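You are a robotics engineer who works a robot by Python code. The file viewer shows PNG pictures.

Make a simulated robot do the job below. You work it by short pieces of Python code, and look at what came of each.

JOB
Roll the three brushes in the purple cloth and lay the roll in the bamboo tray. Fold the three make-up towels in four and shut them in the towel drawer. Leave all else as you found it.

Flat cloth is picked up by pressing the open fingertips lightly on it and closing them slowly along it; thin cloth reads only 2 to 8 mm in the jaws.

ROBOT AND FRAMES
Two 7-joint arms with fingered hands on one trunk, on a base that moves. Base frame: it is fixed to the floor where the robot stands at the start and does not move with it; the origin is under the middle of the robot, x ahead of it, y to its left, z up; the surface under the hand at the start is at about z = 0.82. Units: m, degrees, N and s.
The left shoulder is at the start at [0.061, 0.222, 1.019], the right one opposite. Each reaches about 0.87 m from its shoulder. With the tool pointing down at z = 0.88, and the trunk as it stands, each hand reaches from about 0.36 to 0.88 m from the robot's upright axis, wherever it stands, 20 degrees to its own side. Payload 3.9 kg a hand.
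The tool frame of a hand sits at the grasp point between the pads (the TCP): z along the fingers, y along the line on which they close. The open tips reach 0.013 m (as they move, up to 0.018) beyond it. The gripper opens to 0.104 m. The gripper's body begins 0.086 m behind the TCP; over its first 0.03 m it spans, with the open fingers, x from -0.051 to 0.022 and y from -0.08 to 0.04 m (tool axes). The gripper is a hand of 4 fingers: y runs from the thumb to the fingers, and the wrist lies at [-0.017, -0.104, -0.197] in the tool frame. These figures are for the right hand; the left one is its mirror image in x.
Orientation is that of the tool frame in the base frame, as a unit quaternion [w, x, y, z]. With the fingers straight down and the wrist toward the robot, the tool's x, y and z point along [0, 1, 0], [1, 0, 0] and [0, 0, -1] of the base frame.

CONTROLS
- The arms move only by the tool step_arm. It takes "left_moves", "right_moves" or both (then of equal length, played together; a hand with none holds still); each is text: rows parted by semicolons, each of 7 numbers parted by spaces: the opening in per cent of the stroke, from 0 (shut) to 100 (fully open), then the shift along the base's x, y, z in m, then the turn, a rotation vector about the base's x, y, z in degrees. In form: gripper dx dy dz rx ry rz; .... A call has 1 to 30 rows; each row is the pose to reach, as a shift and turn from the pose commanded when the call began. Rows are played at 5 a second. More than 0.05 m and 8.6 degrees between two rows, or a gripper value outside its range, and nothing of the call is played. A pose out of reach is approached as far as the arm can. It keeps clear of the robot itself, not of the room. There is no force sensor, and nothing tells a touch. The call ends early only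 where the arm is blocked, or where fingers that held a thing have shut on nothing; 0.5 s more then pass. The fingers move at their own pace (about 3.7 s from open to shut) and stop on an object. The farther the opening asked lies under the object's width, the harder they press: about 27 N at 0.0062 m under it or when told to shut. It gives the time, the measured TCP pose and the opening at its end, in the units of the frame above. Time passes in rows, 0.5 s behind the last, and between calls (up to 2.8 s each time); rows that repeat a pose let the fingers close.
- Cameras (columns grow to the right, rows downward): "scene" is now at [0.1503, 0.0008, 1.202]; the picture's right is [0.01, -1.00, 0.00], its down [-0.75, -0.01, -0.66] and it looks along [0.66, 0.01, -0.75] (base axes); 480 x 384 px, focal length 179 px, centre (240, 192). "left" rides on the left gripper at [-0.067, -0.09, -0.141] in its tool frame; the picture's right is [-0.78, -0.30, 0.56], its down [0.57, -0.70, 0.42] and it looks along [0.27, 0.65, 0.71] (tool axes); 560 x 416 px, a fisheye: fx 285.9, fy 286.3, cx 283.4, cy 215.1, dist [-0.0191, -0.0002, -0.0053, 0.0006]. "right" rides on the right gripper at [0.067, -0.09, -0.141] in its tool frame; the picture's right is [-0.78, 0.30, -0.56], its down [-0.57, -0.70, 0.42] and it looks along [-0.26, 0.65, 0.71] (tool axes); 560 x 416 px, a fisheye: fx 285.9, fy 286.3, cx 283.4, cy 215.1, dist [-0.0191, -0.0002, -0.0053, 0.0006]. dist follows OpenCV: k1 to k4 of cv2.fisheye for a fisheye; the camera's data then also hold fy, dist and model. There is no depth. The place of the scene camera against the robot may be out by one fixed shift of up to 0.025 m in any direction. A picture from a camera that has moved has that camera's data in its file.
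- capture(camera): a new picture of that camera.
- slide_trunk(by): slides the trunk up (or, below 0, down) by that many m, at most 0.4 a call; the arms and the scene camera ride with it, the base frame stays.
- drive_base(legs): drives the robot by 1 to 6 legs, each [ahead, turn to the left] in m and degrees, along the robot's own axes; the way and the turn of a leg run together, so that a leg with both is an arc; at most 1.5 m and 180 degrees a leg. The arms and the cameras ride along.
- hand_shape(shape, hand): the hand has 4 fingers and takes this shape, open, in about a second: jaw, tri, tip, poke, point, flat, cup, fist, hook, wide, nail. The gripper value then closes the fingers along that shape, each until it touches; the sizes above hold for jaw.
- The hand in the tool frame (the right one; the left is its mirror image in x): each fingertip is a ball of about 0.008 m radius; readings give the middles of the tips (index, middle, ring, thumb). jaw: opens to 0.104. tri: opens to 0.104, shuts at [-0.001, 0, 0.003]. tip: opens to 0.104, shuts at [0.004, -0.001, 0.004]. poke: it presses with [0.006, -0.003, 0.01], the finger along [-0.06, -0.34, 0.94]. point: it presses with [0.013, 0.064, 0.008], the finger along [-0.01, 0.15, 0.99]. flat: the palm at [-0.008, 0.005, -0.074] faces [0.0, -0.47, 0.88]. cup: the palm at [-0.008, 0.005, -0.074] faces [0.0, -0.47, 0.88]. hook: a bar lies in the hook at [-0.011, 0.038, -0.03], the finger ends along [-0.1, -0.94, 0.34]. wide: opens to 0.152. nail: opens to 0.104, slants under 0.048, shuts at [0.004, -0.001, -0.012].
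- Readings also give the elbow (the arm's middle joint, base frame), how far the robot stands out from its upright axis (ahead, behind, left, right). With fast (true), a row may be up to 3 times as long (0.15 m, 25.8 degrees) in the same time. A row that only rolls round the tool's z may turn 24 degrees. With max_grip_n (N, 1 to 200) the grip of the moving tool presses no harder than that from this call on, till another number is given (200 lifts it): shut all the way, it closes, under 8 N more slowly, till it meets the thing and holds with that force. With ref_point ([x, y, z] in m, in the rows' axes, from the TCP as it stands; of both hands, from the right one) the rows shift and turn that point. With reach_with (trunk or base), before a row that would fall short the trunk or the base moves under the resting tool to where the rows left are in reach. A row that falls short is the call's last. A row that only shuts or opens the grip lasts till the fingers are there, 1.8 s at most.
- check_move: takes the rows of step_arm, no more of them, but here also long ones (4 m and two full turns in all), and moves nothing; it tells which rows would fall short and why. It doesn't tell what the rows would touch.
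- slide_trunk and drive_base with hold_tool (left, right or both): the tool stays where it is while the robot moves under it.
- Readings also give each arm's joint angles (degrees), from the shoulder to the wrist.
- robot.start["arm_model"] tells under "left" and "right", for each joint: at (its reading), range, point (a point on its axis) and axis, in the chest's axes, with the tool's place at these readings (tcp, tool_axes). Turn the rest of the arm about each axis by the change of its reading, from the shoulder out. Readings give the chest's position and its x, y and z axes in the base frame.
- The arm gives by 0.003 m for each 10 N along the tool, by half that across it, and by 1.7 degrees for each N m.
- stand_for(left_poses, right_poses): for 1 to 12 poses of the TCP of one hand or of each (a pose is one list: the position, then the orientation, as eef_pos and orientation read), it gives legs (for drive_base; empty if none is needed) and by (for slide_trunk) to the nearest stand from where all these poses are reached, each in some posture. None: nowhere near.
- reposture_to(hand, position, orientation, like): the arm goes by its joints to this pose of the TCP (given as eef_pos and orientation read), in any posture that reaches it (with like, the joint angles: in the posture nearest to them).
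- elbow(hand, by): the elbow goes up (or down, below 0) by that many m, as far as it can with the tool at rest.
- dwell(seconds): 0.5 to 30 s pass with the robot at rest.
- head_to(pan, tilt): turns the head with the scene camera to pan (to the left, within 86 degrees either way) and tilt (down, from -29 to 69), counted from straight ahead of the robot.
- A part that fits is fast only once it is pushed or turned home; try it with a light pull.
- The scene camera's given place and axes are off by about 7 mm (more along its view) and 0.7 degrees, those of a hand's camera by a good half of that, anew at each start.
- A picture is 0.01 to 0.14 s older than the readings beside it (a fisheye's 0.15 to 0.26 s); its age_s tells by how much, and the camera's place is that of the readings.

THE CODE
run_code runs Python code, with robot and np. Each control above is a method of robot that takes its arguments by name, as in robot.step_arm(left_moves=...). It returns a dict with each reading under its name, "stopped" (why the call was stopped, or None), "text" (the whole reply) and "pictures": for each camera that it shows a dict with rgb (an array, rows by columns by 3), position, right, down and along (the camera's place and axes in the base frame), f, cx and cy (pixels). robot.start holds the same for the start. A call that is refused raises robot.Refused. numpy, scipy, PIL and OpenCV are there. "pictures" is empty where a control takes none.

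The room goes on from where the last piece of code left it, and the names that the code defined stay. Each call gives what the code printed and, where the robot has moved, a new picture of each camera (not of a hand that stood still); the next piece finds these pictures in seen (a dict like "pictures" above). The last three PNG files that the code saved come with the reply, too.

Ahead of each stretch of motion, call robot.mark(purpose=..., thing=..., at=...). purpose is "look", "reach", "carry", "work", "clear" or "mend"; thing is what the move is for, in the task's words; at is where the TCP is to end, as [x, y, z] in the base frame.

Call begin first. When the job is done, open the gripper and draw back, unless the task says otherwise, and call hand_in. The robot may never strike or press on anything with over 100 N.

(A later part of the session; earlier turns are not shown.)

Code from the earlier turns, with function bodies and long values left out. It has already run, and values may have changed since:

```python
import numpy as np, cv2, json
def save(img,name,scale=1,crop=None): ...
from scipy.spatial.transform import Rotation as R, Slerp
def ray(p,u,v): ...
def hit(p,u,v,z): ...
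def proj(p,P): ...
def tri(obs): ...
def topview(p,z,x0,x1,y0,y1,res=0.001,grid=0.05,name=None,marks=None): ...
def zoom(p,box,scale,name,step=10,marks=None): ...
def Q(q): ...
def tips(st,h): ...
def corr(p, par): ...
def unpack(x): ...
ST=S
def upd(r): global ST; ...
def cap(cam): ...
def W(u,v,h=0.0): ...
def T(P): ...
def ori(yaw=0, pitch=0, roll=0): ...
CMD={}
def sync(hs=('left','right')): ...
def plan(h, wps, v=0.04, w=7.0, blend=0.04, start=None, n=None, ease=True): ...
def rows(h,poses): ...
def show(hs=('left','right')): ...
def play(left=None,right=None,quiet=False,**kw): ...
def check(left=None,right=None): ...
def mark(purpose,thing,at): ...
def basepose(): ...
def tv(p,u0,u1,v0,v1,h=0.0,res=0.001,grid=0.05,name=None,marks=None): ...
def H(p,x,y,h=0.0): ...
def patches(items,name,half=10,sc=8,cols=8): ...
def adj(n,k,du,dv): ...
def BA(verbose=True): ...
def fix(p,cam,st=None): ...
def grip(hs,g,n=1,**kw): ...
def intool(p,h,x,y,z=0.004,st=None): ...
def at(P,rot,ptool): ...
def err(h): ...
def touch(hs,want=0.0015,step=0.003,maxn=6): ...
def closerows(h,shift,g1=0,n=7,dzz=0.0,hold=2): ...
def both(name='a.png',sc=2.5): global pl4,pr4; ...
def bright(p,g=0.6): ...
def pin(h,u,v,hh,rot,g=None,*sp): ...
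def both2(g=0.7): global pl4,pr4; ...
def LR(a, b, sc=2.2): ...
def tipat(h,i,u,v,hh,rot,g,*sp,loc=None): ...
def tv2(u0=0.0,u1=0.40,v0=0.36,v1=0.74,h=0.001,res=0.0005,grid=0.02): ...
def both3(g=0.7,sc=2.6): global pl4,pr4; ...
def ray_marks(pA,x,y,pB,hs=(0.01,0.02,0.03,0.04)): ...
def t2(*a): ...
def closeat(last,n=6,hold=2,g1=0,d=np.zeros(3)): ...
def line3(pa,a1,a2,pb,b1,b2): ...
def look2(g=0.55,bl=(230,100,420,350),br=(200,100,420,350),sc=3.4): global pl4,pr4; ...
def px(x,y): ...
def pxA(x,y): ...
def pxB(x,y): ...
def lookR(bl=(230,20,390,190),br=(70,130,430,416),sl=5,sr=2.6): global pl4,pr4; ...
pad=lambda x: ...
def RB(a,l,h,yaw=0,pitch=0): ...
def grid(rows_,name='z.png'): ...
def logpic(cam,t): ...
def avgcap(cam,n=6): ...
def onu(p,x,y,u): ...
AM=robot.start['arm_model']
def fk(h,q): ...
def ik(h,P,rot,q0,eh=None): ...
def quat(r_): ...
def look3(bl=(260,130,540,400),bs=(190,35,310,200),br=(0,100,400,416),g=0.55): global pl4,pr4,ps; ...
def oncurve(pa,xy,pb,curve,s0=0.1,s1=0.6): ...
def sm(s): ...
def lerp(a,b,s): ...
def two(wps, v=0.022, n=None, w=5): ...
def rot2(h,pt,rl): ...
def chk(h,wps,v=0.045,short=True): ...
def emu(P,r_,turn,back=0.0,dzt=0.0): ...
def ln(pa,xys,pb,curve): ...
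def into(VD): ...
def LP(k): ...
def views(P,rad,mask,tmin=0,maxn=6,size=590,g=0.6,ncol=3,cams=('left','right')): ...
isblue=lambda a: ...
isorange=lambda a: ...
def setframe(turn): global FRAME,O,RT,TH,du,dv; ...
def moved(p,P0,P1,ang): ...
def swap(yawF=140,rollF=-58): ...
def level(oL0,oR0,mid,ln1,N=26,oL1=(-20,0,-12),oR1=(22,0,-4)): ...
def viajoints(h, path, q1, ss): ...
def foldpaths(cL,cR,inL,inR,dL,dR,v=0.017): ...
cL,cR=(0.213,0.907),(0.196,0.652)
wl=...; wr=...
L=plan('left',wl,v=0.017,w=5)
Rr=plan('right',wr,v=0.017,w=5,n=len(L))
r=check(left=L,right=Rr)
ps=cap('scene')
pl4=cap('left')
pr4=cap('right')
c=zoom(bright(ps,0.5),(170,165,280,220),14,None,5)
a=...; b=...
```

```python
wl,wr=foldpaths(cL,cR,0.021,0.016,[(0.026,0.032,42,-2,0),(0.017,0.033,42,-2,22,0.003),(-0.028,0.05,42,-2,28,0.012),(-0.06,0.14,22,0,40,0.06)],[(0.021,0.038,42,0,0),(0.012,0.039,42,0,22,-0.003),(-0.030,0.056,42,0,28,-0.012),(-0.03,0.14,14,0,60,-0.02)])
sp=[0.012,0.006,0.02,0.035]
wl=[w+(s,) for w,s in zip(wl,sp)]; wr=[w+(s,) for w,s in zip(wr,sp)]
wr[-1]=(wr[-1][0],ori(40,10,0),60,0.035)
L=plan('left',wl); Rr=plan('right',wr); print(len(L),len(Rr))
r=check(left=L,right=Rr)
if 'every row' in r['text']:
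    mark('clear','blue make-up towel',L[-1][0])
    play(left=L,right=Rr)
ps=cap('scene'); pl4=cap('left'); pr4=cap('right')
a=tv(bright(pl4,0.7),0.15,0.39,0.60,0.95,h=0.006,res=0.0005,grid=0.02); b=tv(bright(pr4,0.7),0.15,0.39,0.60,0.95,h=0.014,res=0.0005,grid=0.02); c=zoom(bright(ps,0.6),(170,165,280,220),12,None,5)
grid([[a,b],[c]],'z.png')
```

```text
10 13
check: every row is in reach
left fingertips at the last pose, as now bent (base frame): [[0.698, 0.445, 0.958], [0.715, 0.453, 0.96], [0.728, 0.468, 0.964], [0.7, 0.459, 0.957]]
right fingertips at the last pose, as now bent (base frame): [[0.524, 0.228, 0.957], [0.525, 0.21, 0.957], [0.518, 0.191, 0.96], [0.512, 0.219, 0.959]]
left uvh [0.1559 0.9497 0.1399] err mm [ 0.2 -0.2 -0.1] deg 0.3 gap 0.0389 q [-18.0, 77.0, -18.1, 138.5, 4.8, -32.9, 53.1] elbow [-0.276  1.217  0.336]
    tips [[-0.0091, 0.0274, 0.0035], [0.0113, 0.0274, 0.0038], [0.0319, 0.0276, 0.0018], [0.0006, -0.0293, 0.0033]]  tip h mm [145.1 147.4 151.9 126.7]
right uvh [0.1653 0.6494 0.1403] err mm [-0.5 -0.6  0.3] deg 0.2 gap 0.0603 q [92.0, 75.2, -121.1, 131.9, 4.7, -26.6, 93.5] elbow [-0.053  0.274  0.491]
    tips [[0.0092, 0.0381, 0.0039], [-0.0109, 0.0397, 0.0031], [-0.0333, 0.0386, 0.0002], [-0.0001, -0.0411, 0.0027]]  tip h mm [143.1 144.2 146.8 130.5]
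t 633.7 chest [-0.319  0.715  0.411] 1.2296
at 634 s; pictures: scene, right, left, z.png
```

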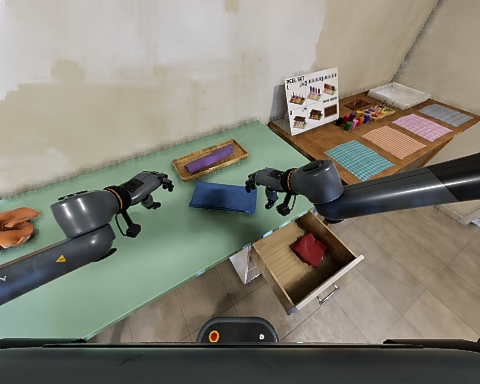

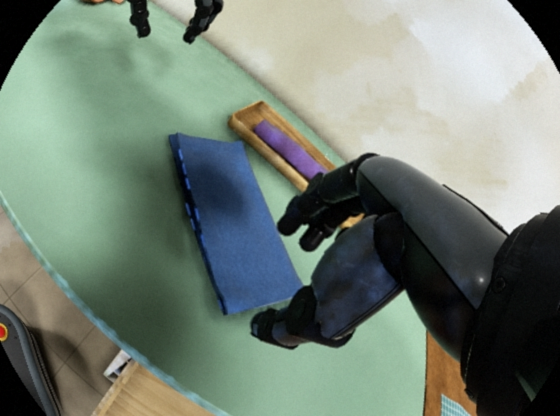

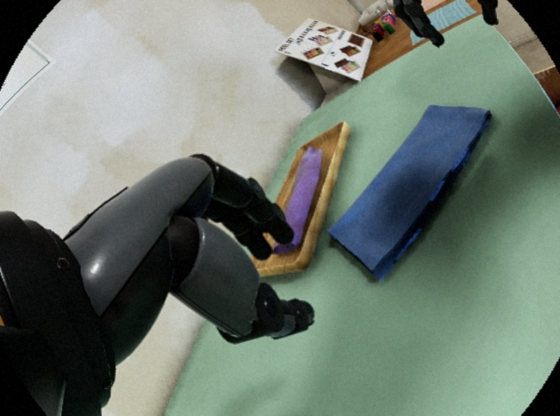

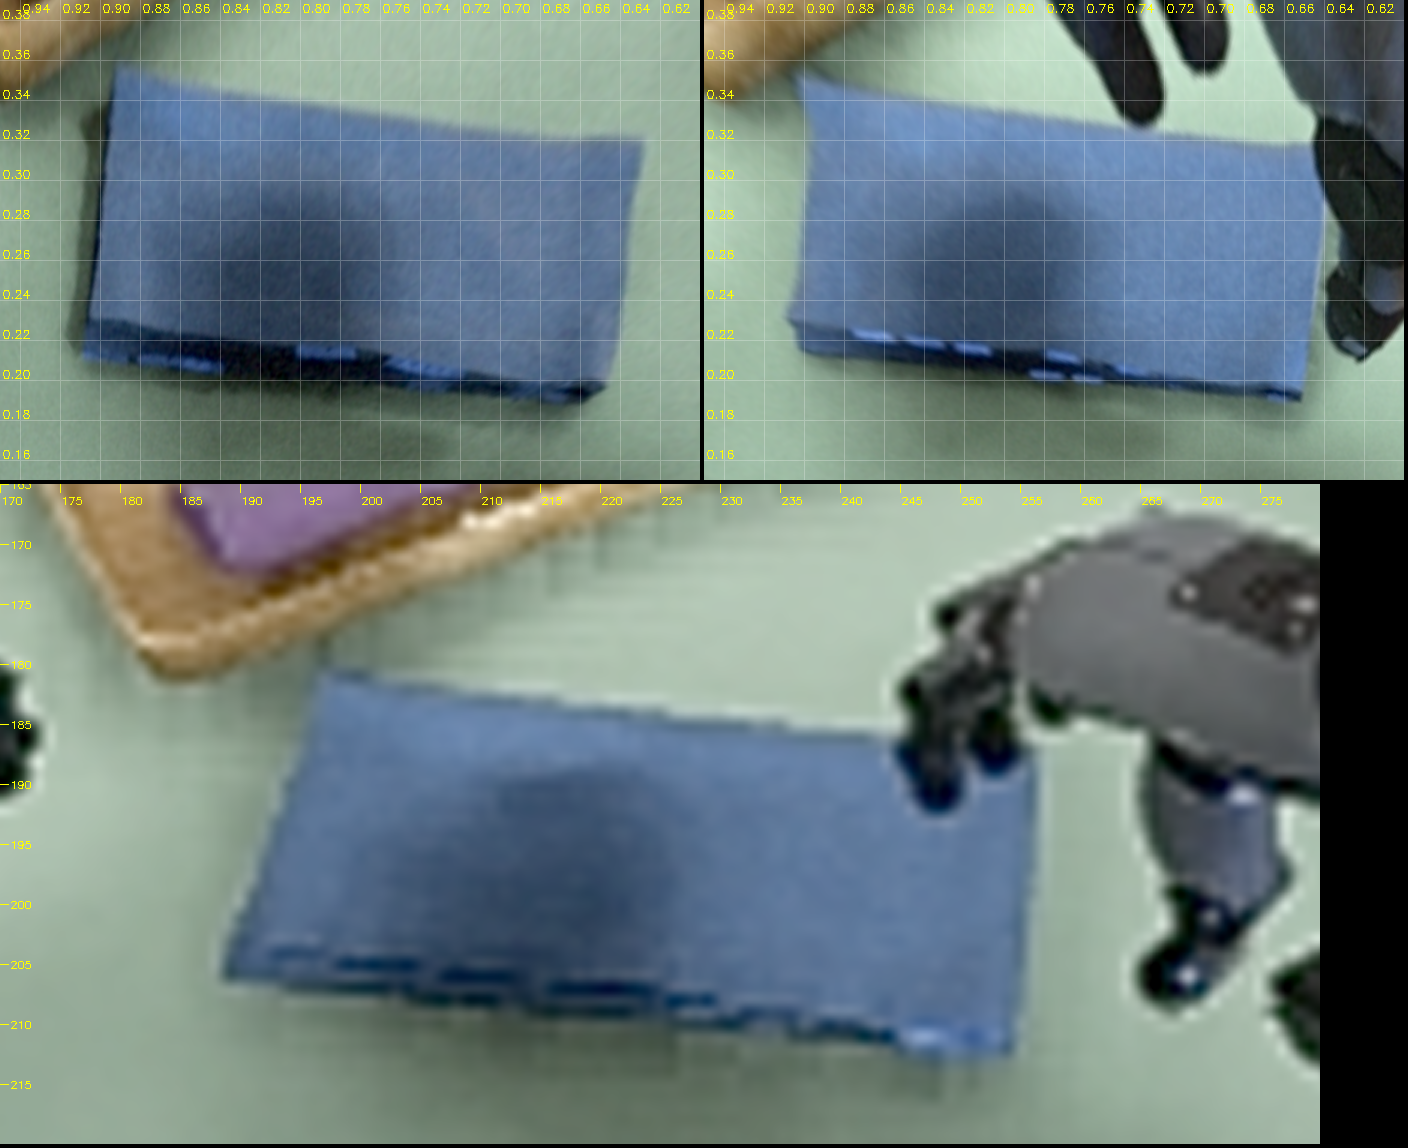

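```python
mark('reach','blue make-up towel',W(0.272,0.765,0.022))
r=upd(robot.hand_shape(shape='tri',hand='right')); sync(('right',)); CMD['right']=(CMD['right'][0],CMD['right'][1],100); show(('right',))
rotP=ori(84,1.2,0)
Rr=plan('right',[(W(0.272,0.766,0.07),rotP,75)],v=0.035)
r=check(right=Rr+plan('right',[(W(0.272,0.766,0.02),None,None)],start=Rr[-1]))
if 'every row' in r['text']:
    play(right=Rr)
ps=cap('scene'); pl4=cap('left'); pr4=cap('right')
a=tv(bright(pl4,0.7),0.15,0.39,0.60,0.95,h=0.006,res=0.0005,grid=0.02); b=tv(bright(pr4,0.7),0.15,0.39,0.60,0.95,h=0.016,res=0.0005,grid=0.02); c=zoom(bright(pl4,0.6),(280,40,500,290),3.2,None,20,marks=[proj(pl4,t) for t in tips(ST,'right')])
grid([[a,b],[c]],'z.png')
```

```text
right uvh [0.1656 0.6493 0.14  ] err mm [0. 0. 0.] deg 0.0 gap 0.0955 q [91.9, 75.1, -121.1, 131.9, 4.5, -26.8, 93.6] elbow [-0.053  0.274  0.49 ]
    tips [[0.0121, 0.0591, 0.0038], [-0.0113, 0.0593, 0.0041], [-0.0298, -0.0068, -0.0491], [0.0007, -0.0602, 0.0012]]  tip h mm [146.6 146.4 187.2 128.2]
t 634.6 chest [-0.319  0.715  0.411] 1.2296
check: every row is in reach
right fingertips at the last pose, as now bent (base frame): [[0.706, 0.291, 0.837], [0.723, 0.275, 0.836], [0.686, 0.214, 0.892], [0.628, 0.2, 0.837]]
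right uvh [0.2723 0.7667 0.0697] err mm [ 0.3  0.7 -0.3] deg 0.3 gap 0.0804 q [98.6, 28.0, -133.1, 72.2, 15.2, 28.9, 80.9] elbow [0.06  0.474 0.465]
    tips [[0.0108, 0.0456, 0.0043], [-0.011, 0.0453, 0.0033], [-0.0295, -0.0075, -0.0534], [0.0001, -0.0456, 0.0045]]  tip h mm [ 66.2  67.1 122.9  64.5]
t 637.4 chest [-0.319  0.715  0.411] 1.23
at 637 s; pictures: scene, right, z.png
```

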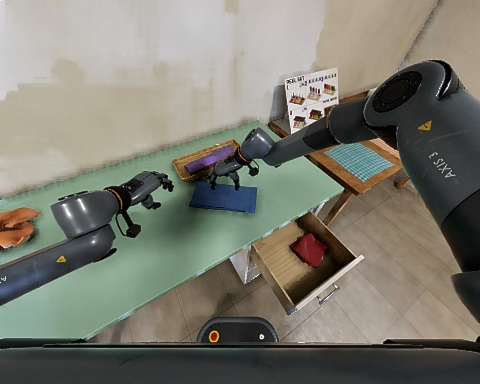

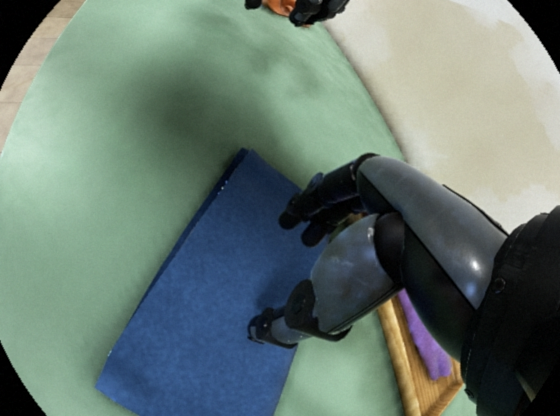

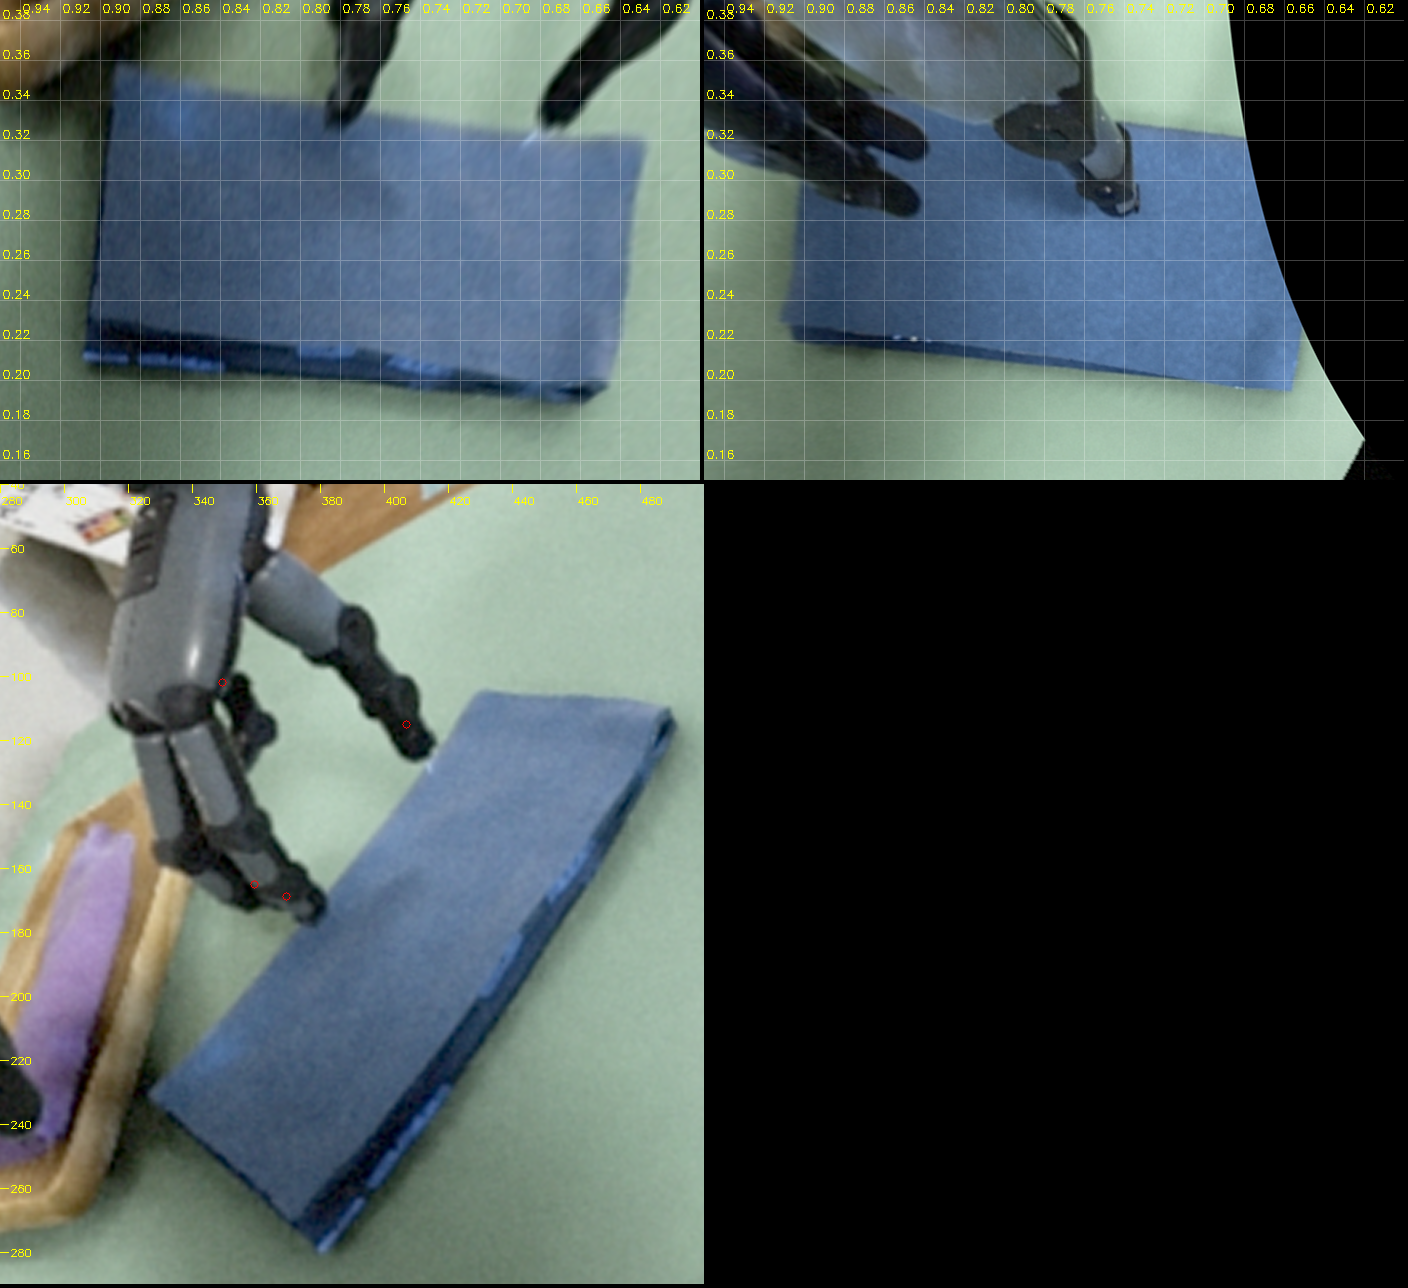

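```python
Rr=plan('right',[(W(0.279,0.765,0.038),rotP,76),(W(0.279,0.765,0.0235),rotP,76,0.008)],v=0.025)
play(right=Rr,quiet=True); print(err('right').round(4))
touch(['right'],want=0.0018,step=0.003)
show(('right',))
pl4=cap('left'); plG=pl4
mark('work','blue make-up towel',CMD['right'][0])
play(right=closerows('right',0,g1=0,n=13,hold=2),max_grip_n=22)
pl4=cap('left'); pr4=cap('right')
a0=zoom(bright(plG,0.55),(320,80,500,290),3,None,20); a=zoom(bright(pl4,0.55),(320,80,500,290),4,None,20); b=zoom(bright(pr4,0.55),(80,100,400,416),2.4,None,20); grid([[a,b],[a0]],'z.png')
```

```text
[0.     0.0006 0.0018]
right uvh [0.279  0.7656 0.0253] err mm [0.  0.6 1.8] deg 0.2 gap 0.0781 q [91.8, 24.0, -132.8, 64.3, 16.0, 29.6, 78.1] elbow [0.062 0.483 0.424]
    tips [[0.0111, 0.047, 0.0044], [-0.0107, 0.0467, 0.0041], [-0.0295, -0.0075, -0.0534], [0.0, -0.0492, 0.0033]]  tip h mm [21.8 22.1 78.5 21.1]
t 638.7 chest [-0.32   0.715  0.411] 1.2301
right uvh [0.2789 0.7658 0.0257] err mm [-0.1  0.8  2.2] deg 0.2 gap 0.0149 q [91.8, 24.1, -132.7, 64.4, 16.0, 29.6, 78.1] elbow [0.061 0.483 0.425]
    tips [[0.0088, 0.0152, 0.0041], [-0.0106, 0.0159, 0.0031], [-0.0302, -0.0056, -0.064], [0.0009, -0.0084, 0.0005]]  tip h mm [21.9 22.9 89.5 25. ]
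t 644.1 chest [-0.32   0.715  0.411] 1.23
at 644 s; pictures: scene, right, z.png
```

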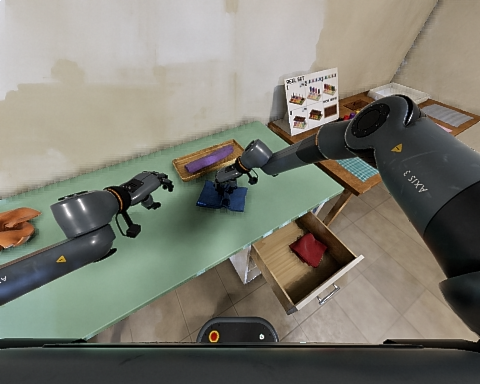

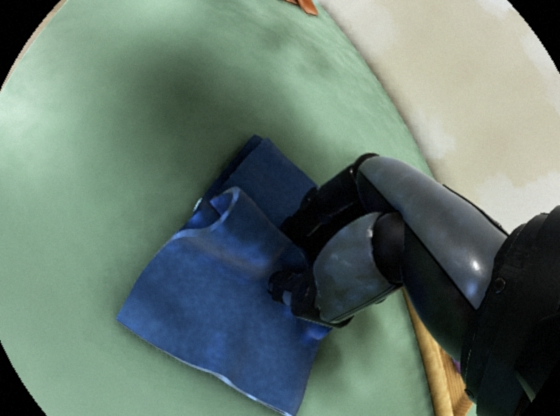

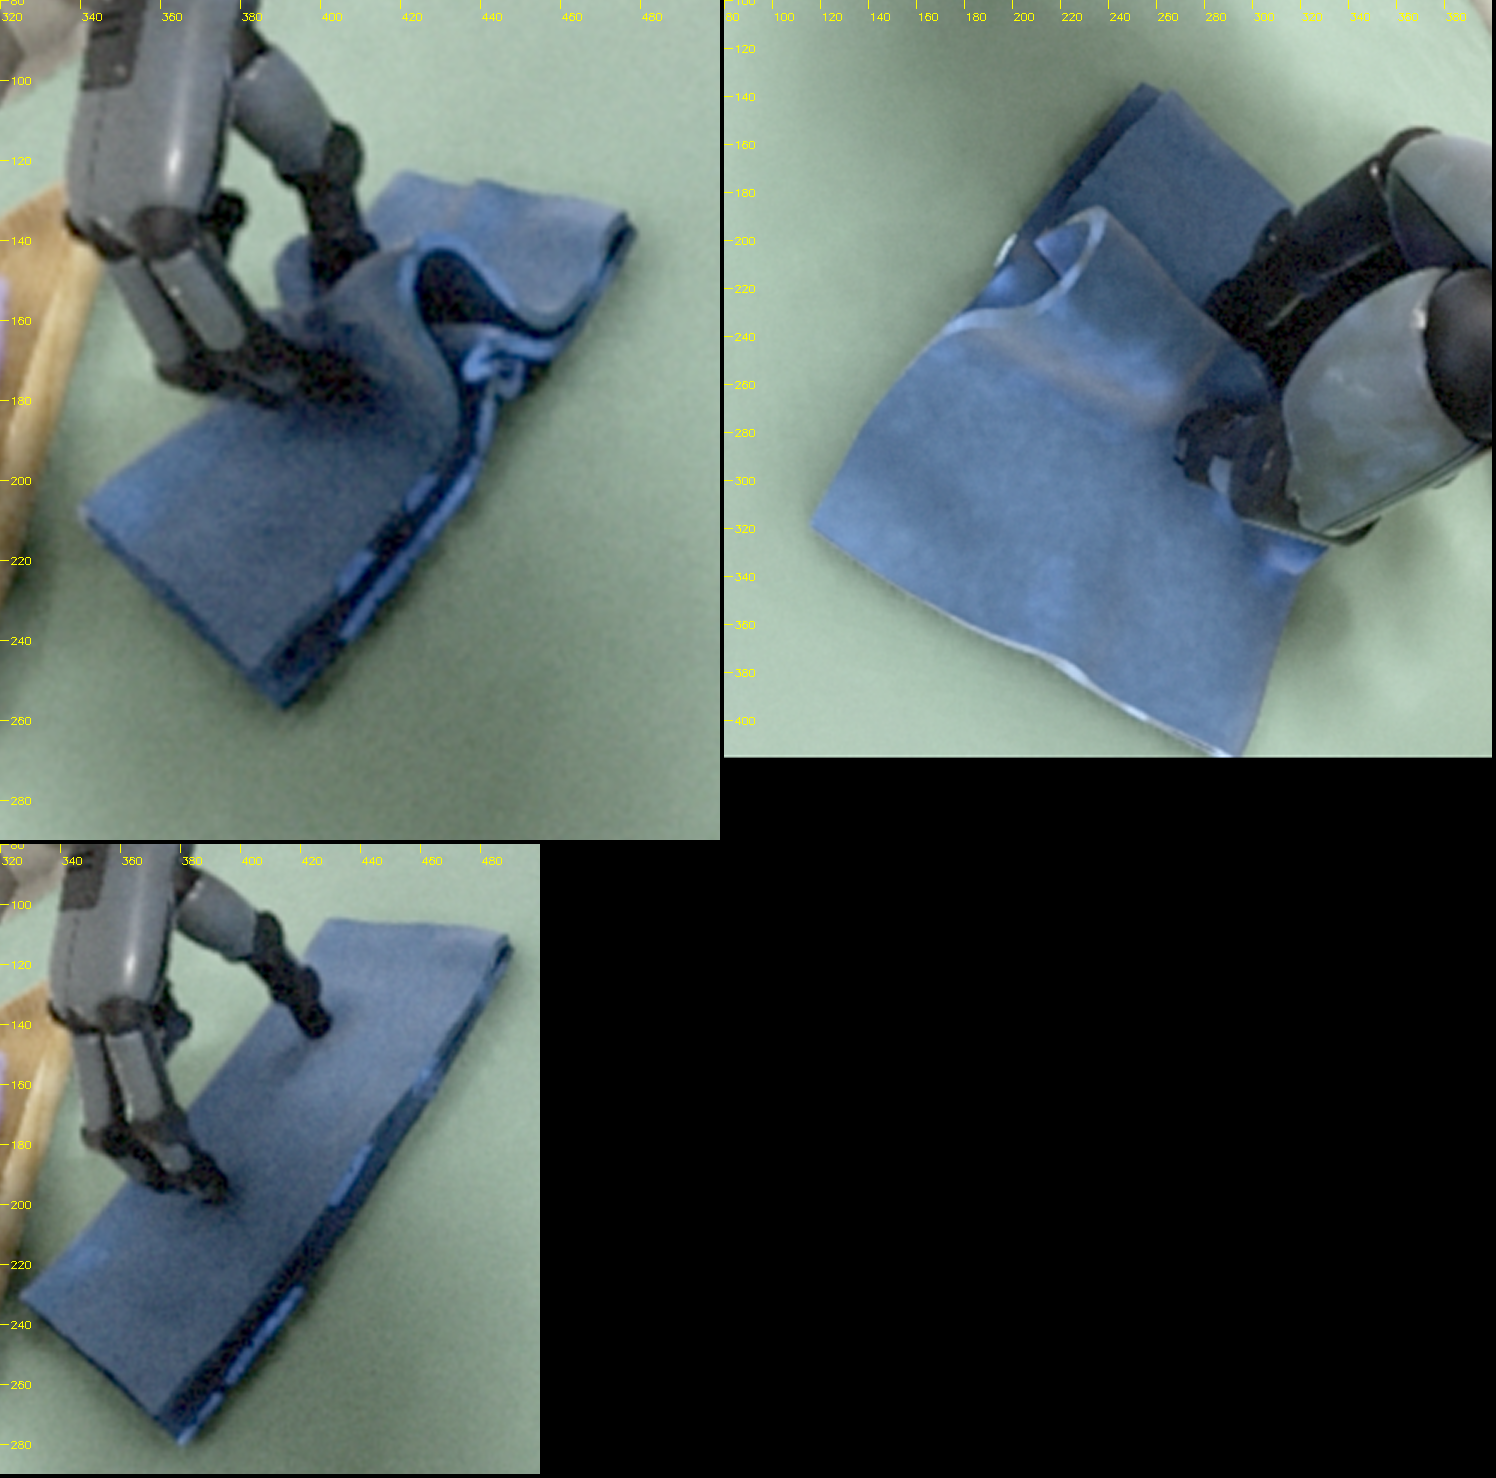

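```python
w=into(0.335)
print(w[0])
```

```text
(array([0.259 , 0.1437, 0.979 ]), Rotation.from_matrix(array([[ 0.3115,  0.9497,  0.0332],
                            [ 0.9502, -0.3113, -0.0109],
                            [ 0.    ,  0.0349, -0.9994]])), 0)
at 644 s; pictures: none, as the robot has not moved
```

```python
look3()
```

```text
at 644 s; pictures: z.png
```

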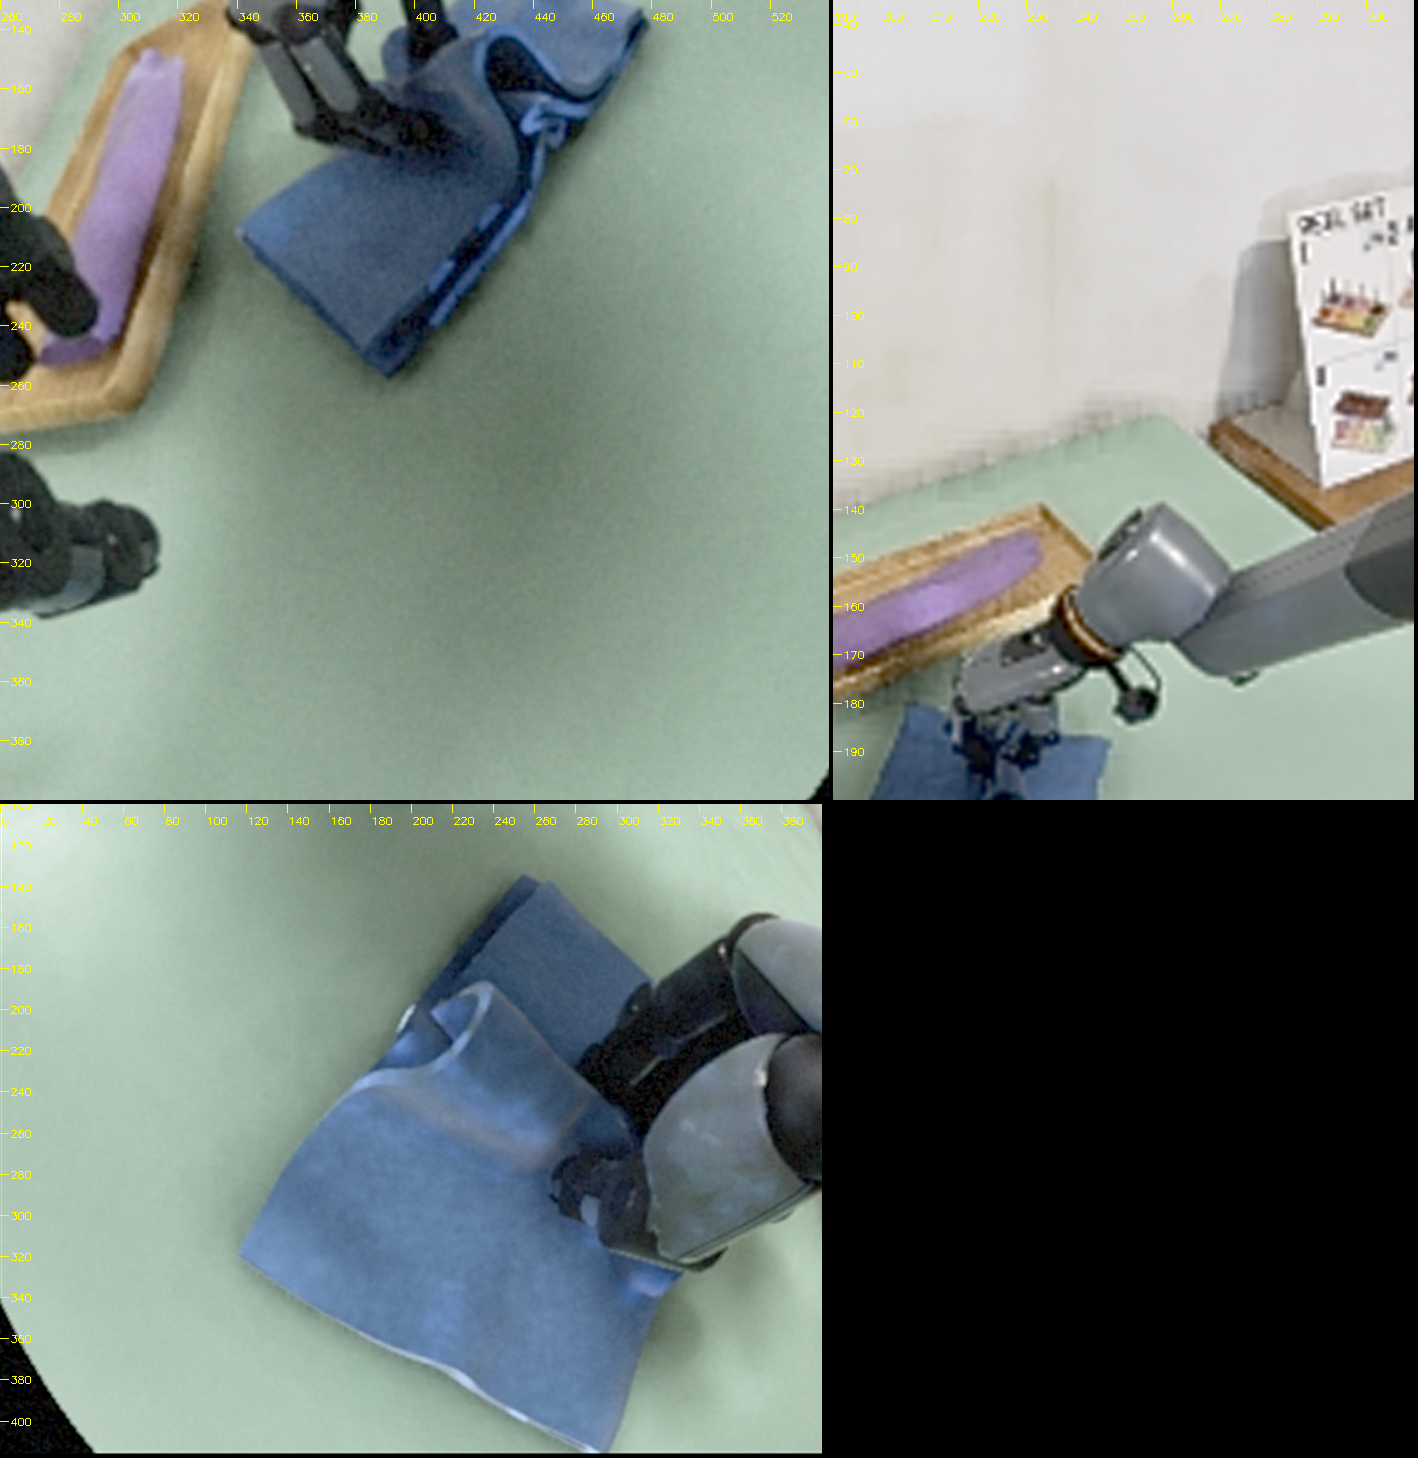

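```python
p=T(CMD['right'][0]); print(p)
mark('carry','blue make-up towel',W(p[0]-0.01,p[1],0.17))
Rr=plan('right',[(W(p[0],p[1],0.06),None,0,0.01),(W(p[0]-0.01,p[1],0.17),None,0,0.02)])
print(len(Rr)); check(right=Rr)
play(right=Rr)
look3(bl=(200,0,560,300),bs=(170,100,310,240),br=(100,100,480,416))
```

```text
[0.279  0.765  0.0235]
11
check: every row is in reach
right fingertips at the last pose, as now bent (base frame): [[0.674, 0.259, 0.985], [0.687, 0.246, 0.986], [0.685, 0.217, 1.053], [0.662, 0.238, 0.989]]
right uvh [0.2693 0.7653 0.1702] err mm [0.3 0.3 0.2] deg 0.2 gap 0.0145 q [110.9, 34.9, -133.1, 79.8, 10.2, 33.4, 90.6] elbow [0.041 0.46  0.534]
    tips [[0.0083, 0.0155, 0.0031], [-0.0106, 0.0159, 0.0031], [-0.0302, -0.0056, -0.064], [0.002, -0.0079, 0.0013]]  tip h mm [167.4 167.4 234.  168.8]
t 646.7 chest [-0.319  0.715  0.409] 1.2284
at 648 s; pictures: scene, right, z.png
```

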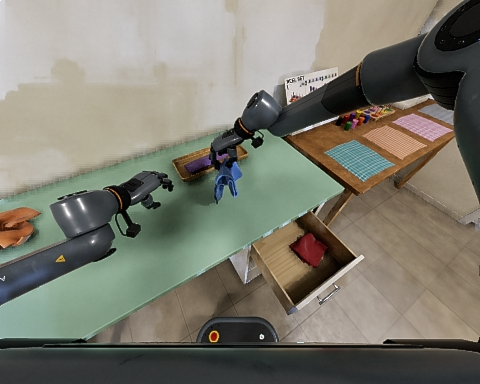

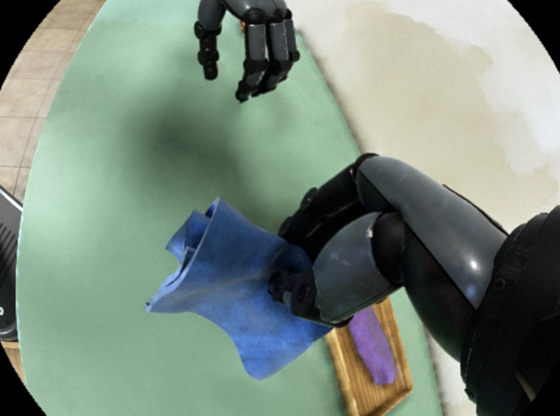

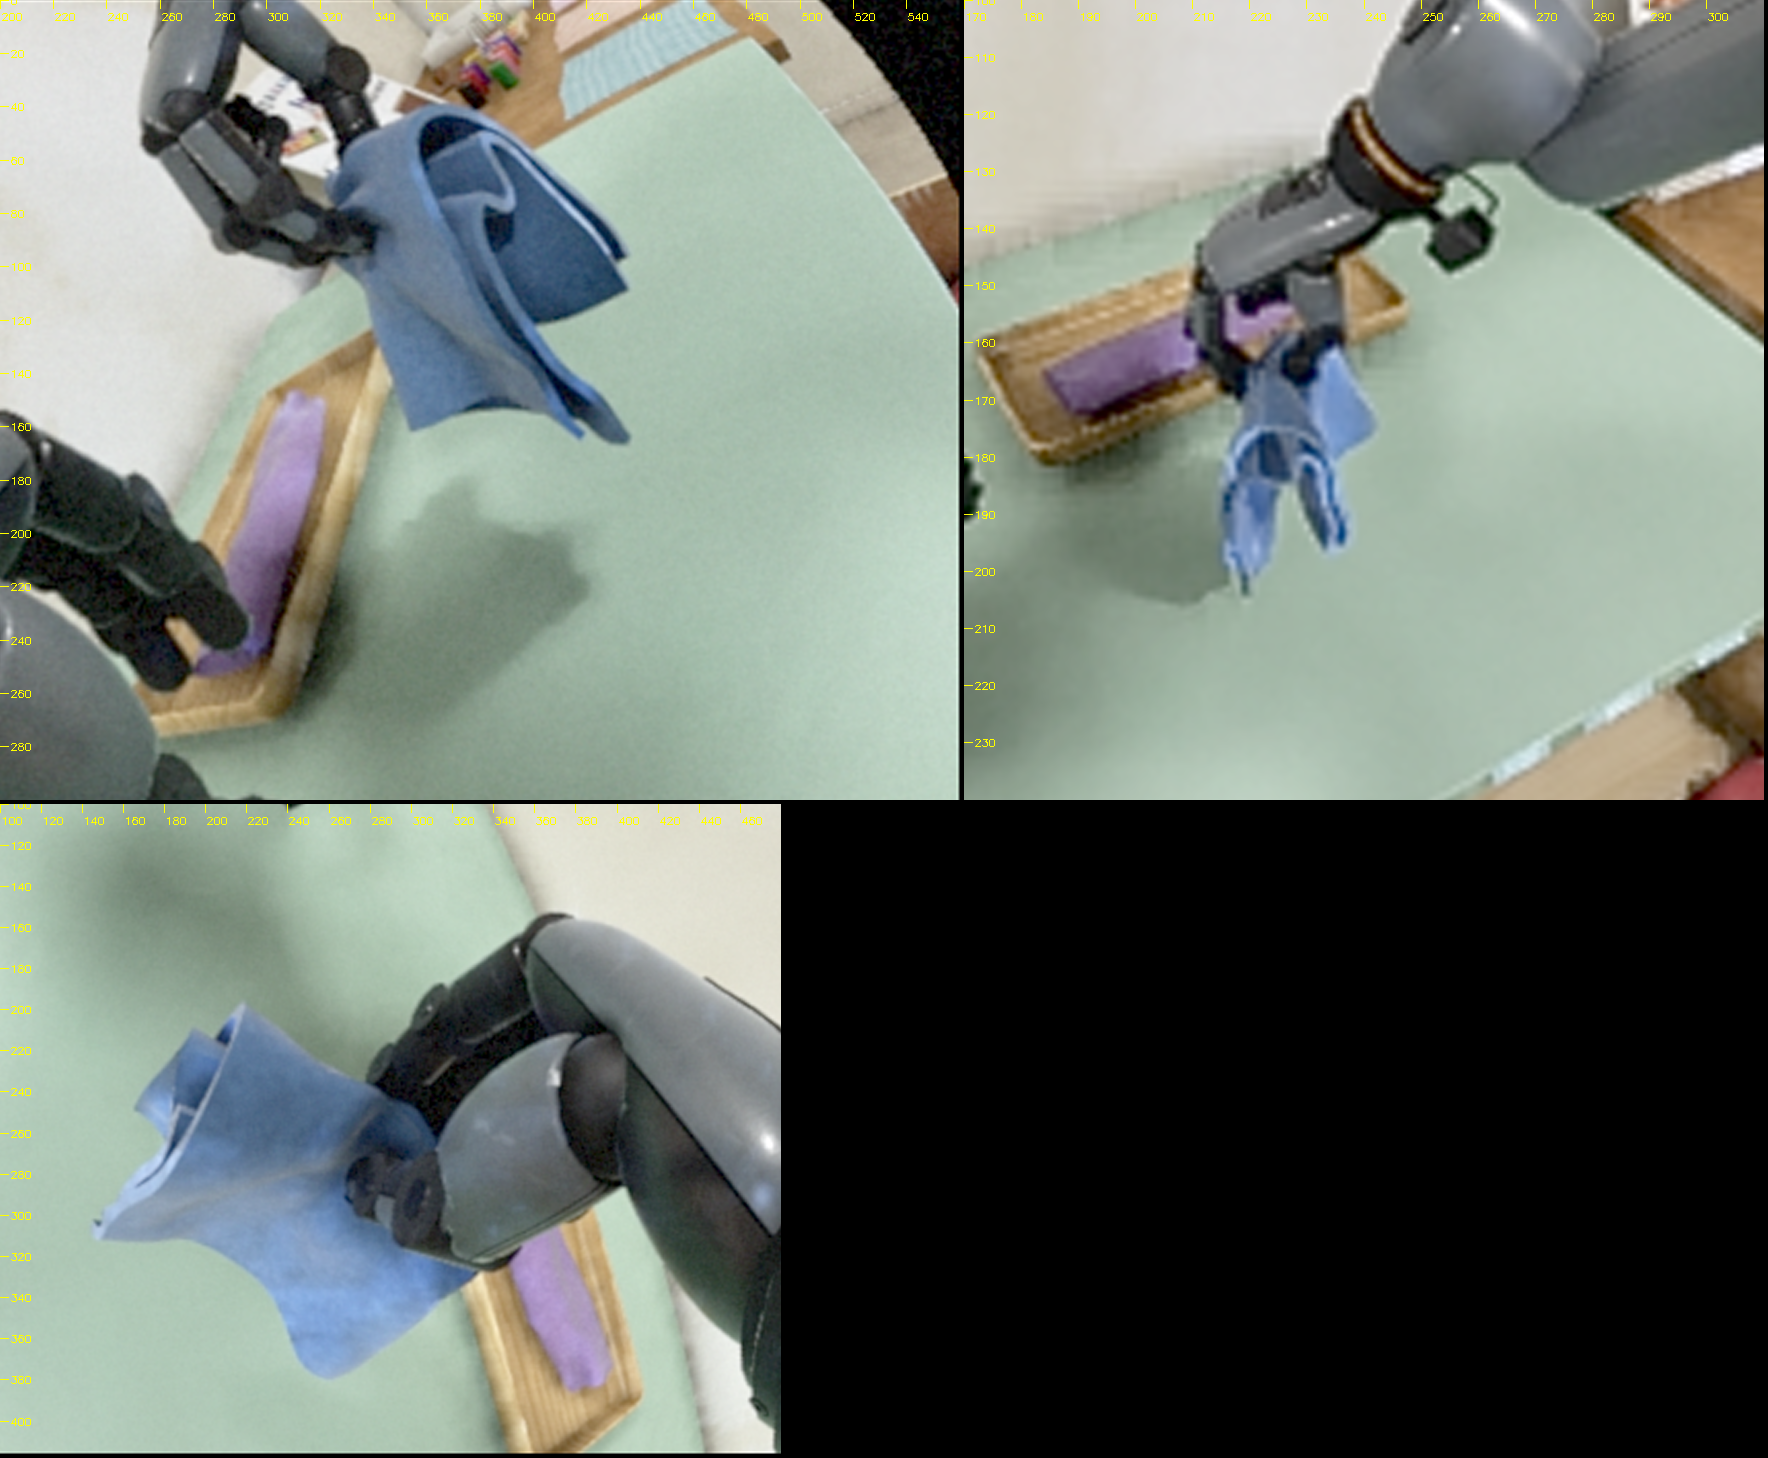

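```python
print('thumb outer',t2((pl4,435,97),(ps,236.5,195.5),(pr4,146,311)))
print('thumb inner',t2((pl4,435,109),(ps,234.5,196),(pr4,145,302)))
print('finger outer',t2((pl4,418,163),(ps,216,198)))
print('finger inner',t2((pl4,436,165),(ps,219.3,204)))
for s in np.arange(0.15,0.4,0.02):
    P=np.array(pl4['position'])+ray(pl4,354,161)*s; print(round(s,2),T(P).round(3),np.round(proj(ps,P)))
print('thumb fold corner',t2((ps,242,174.5),(pr4,258,378)))
```

```text
thumb outer (array([0.2048, 0.7235, 0.0868]), array([[-1. ,  1.4],
       [ 0.2, -0.4],
       [-3. , -0.4]]))
thumb inner (array([0.2046, 0.7319, 0.0797]), array([[-0.6, -0.7],
       [-0.1,  0.4],
       [ 0.6,  0.6]]))
finger outer (array([0.2035, 0.7971, 0.0657]), array([[-3.1, -0.7],
       [ 0.3,  0.9]]))
finger inner (array([0.1906, 0.7863, 0.0514]), array([[-0.5, -0.1],
       [ 0. ,  0.1]]))
0.15 [0.125 0.876 0.165] [183. 199.]
0.17 [0.142 0.87  0.156] [187. 197.]
0.19 [0.158 0.863 0.147] [191. 194.]
0.21 [0.175 0.857 0.138] [194. 192.]
0.23 [0.191 0.85  0.129] [198. 190.]
0.25 [0.208 0.844 0.12 ] [201. 188.]
0.27 [0.225 0.837 0.111] [204. 186.]
0.29 [0.241 0.831 0.102] [207. 184.]
0.31 [0.258 0.824 0.093] [210. 183.]
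0.33 [0.274 0.818 0.084] [212. 181.]
0.35 [0.291 0.811 0.075] [214. 179.]
0.37 [0.308 0.805 0.066] [217. 178.]
0.39 [0.324 0.798 0.056] [219. 177.]
thumb fold corner (array([0.3194, 0.7069, 0.0755]), array([[-0.5, -0.2],
       [-1.5,  1.9]]))
at 648 s; pictures: none, as the robot has not moved
```

```python
setframe(0)
print(T(CMD['right'][0]),T(CMD['left'][0]))
VD=0.325
w=into(VD)
Rr=plan('right',w,v=0.035)
print(len(Rr)); r=check(right=Rr)
drag=[(W(-0.16,VD,-0.165),ori(0,2,0),0),(W(-0.10,VD,-0.186),ori(0,-2,0),0),(W(-0.068,VD,-0.212),ori(0,-6,0),0),(W(-0.048,VD,-0.238),ori(0,-10,0),0)]
R2=plan('right',drag,start=Rr[-1],v=0.013)
r=check(right=Rr+R2)
q=np.array(ST['right_joint angles'],float)
for P,r_,g in (Rr+R2)[::3]:
    q,e1,e2,el=ik('right',P,r_,q); print(T(P).round(3),q.round(0),round(e1,4),round(e2,1),el.round(2))
print(AM['right']['range'])
```

```text
[0.2122 0.4596 0.17  ] [0.2089 0.6764 0.14  ]
22
check: every row is in reach
right fingertips at the last pose, as now bent (base frame): [[0.291, 0.178, 0.677], [0.287, 0.16, 0.677], [0.262, 0.145, 0.743], [0.267, 0.175, 0.678]]
check: every row is in reach
right fingertips at the last pose, as now bent (base frame): [[0.405, 0.159, 0.576], [0.402, 0.14, 0.576], [0.391, 0.123, 0.645], [0.382, 0.156, 0.582]]
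[0.201 0.457 0.169] [ 112.   37. -133.   84.   10.   30.   91.] 0.0 0.0 [-0.15  0.31  0.54]
[0.109 0.436 0.165] [ 117.   56. -138.  112.    6.    9.   96.] 0.0 0.0 [-0.23  0.26  0.57]
[0.013 0.409 0.157] [ 124.   71. -146.  123.  -63.    4.  167.] 0.0 0.0 [-0.31  0.24  0.58]
[-0.072  0.361  0.135] [ 116.  101. -146.  131.  -85.   14.  171.] 0.0012 3.3 [-0.44  0.22  0.52]
[-0.133  0.329  0.083] [ 104.  113. -146.  131.  -96.   10.  171.] 0.0012 2.8 [-0.5   0.24  0.49]
[-0.153  0.325 -0.014] [  80.   92. -146.  123.  -60.  -23.  138.] 0.0 0.0 [-0.42  0.2   0.47]
[-0.161  0.325 -0.088] [  67.   77. -141.  111.  -64.  -31.  148.] 0.0 0.0 [-0.37  0.19  0.41]
[-0.165  0.325 -0.14 ] [  60.   69. -138.  101.  -66.  -35.  153.] 0.0 0.0 [-0.34  0.2   0.37]
[-0.157  0.325 -0.164] [  57.   64. -136.   95.  -66.  -35.  155.] 0.0 0.0 [-0.33  0.2   0.35]
[-0.124  0.325 -0.177] [  58.   59. -135.   91.  -60.  -30.  154.] 0.0 0.0 [-0.31  0.21  0.34]
[-0.092  0.325 -0.193] [  59.   53. -134.   85.  -54.  -25.  154.] 0.0 0.0 [-0.28  0.22  0.33]
[-0.064  0.325 -0.217] [  59.   46. -133.   77.  -50.  -19.  154.] 0.0 0.0 [-0.25  0.23  0.31]
[-0.048  0.325 -0.238] [  57.   41. -132.   69.  -48.  -13.  155.] 0.0 0.0 [-0.24  0.25  0.29]
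[[-66.0, 170.0], [-23.0, 147.0], [-147.0, 147.0], [2.0, 144.0], [-164.0, 164.0], [-115.0, 115.0], [-172.0, 172.0]]
at 648 s; pictures: scene
```

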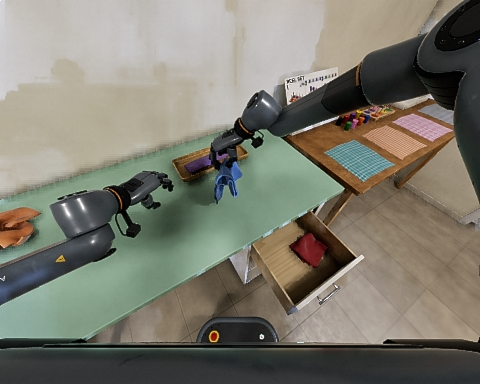

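```python
mark('carry','blue make-up towel',W(-0.048,VD,-0.238))
ok=play(right=Rr)
look3(bl=(300,0,560,260),bs=(240,190,370,320),br=(60,60,480,416))
```

```text
right uvh [-0.1645  0.3251 -0.1404] err mm [ 0.5  0.1 -0.4] deg 0.1 gap 0.0078 q [-29.8, 42.5, -13.0, 99.1, -113.4, 26.9, 133.9] elbow [-0.567  0.389  0.215]
    tips [[0.0073, 0.01, 0.0032], [-0.0118, 0.014, 0.0038], [-0.0302, -0.0056, -0.064], [-0.0043, -0.0104, 0.0007]]  tip h mm [-143.3 -143.7  -76.6 -141.5]
t 655.0 chest [-0.319  0.716  0.41 ] 1.2295
at 656 s; pictures: scene, right, z.png
```

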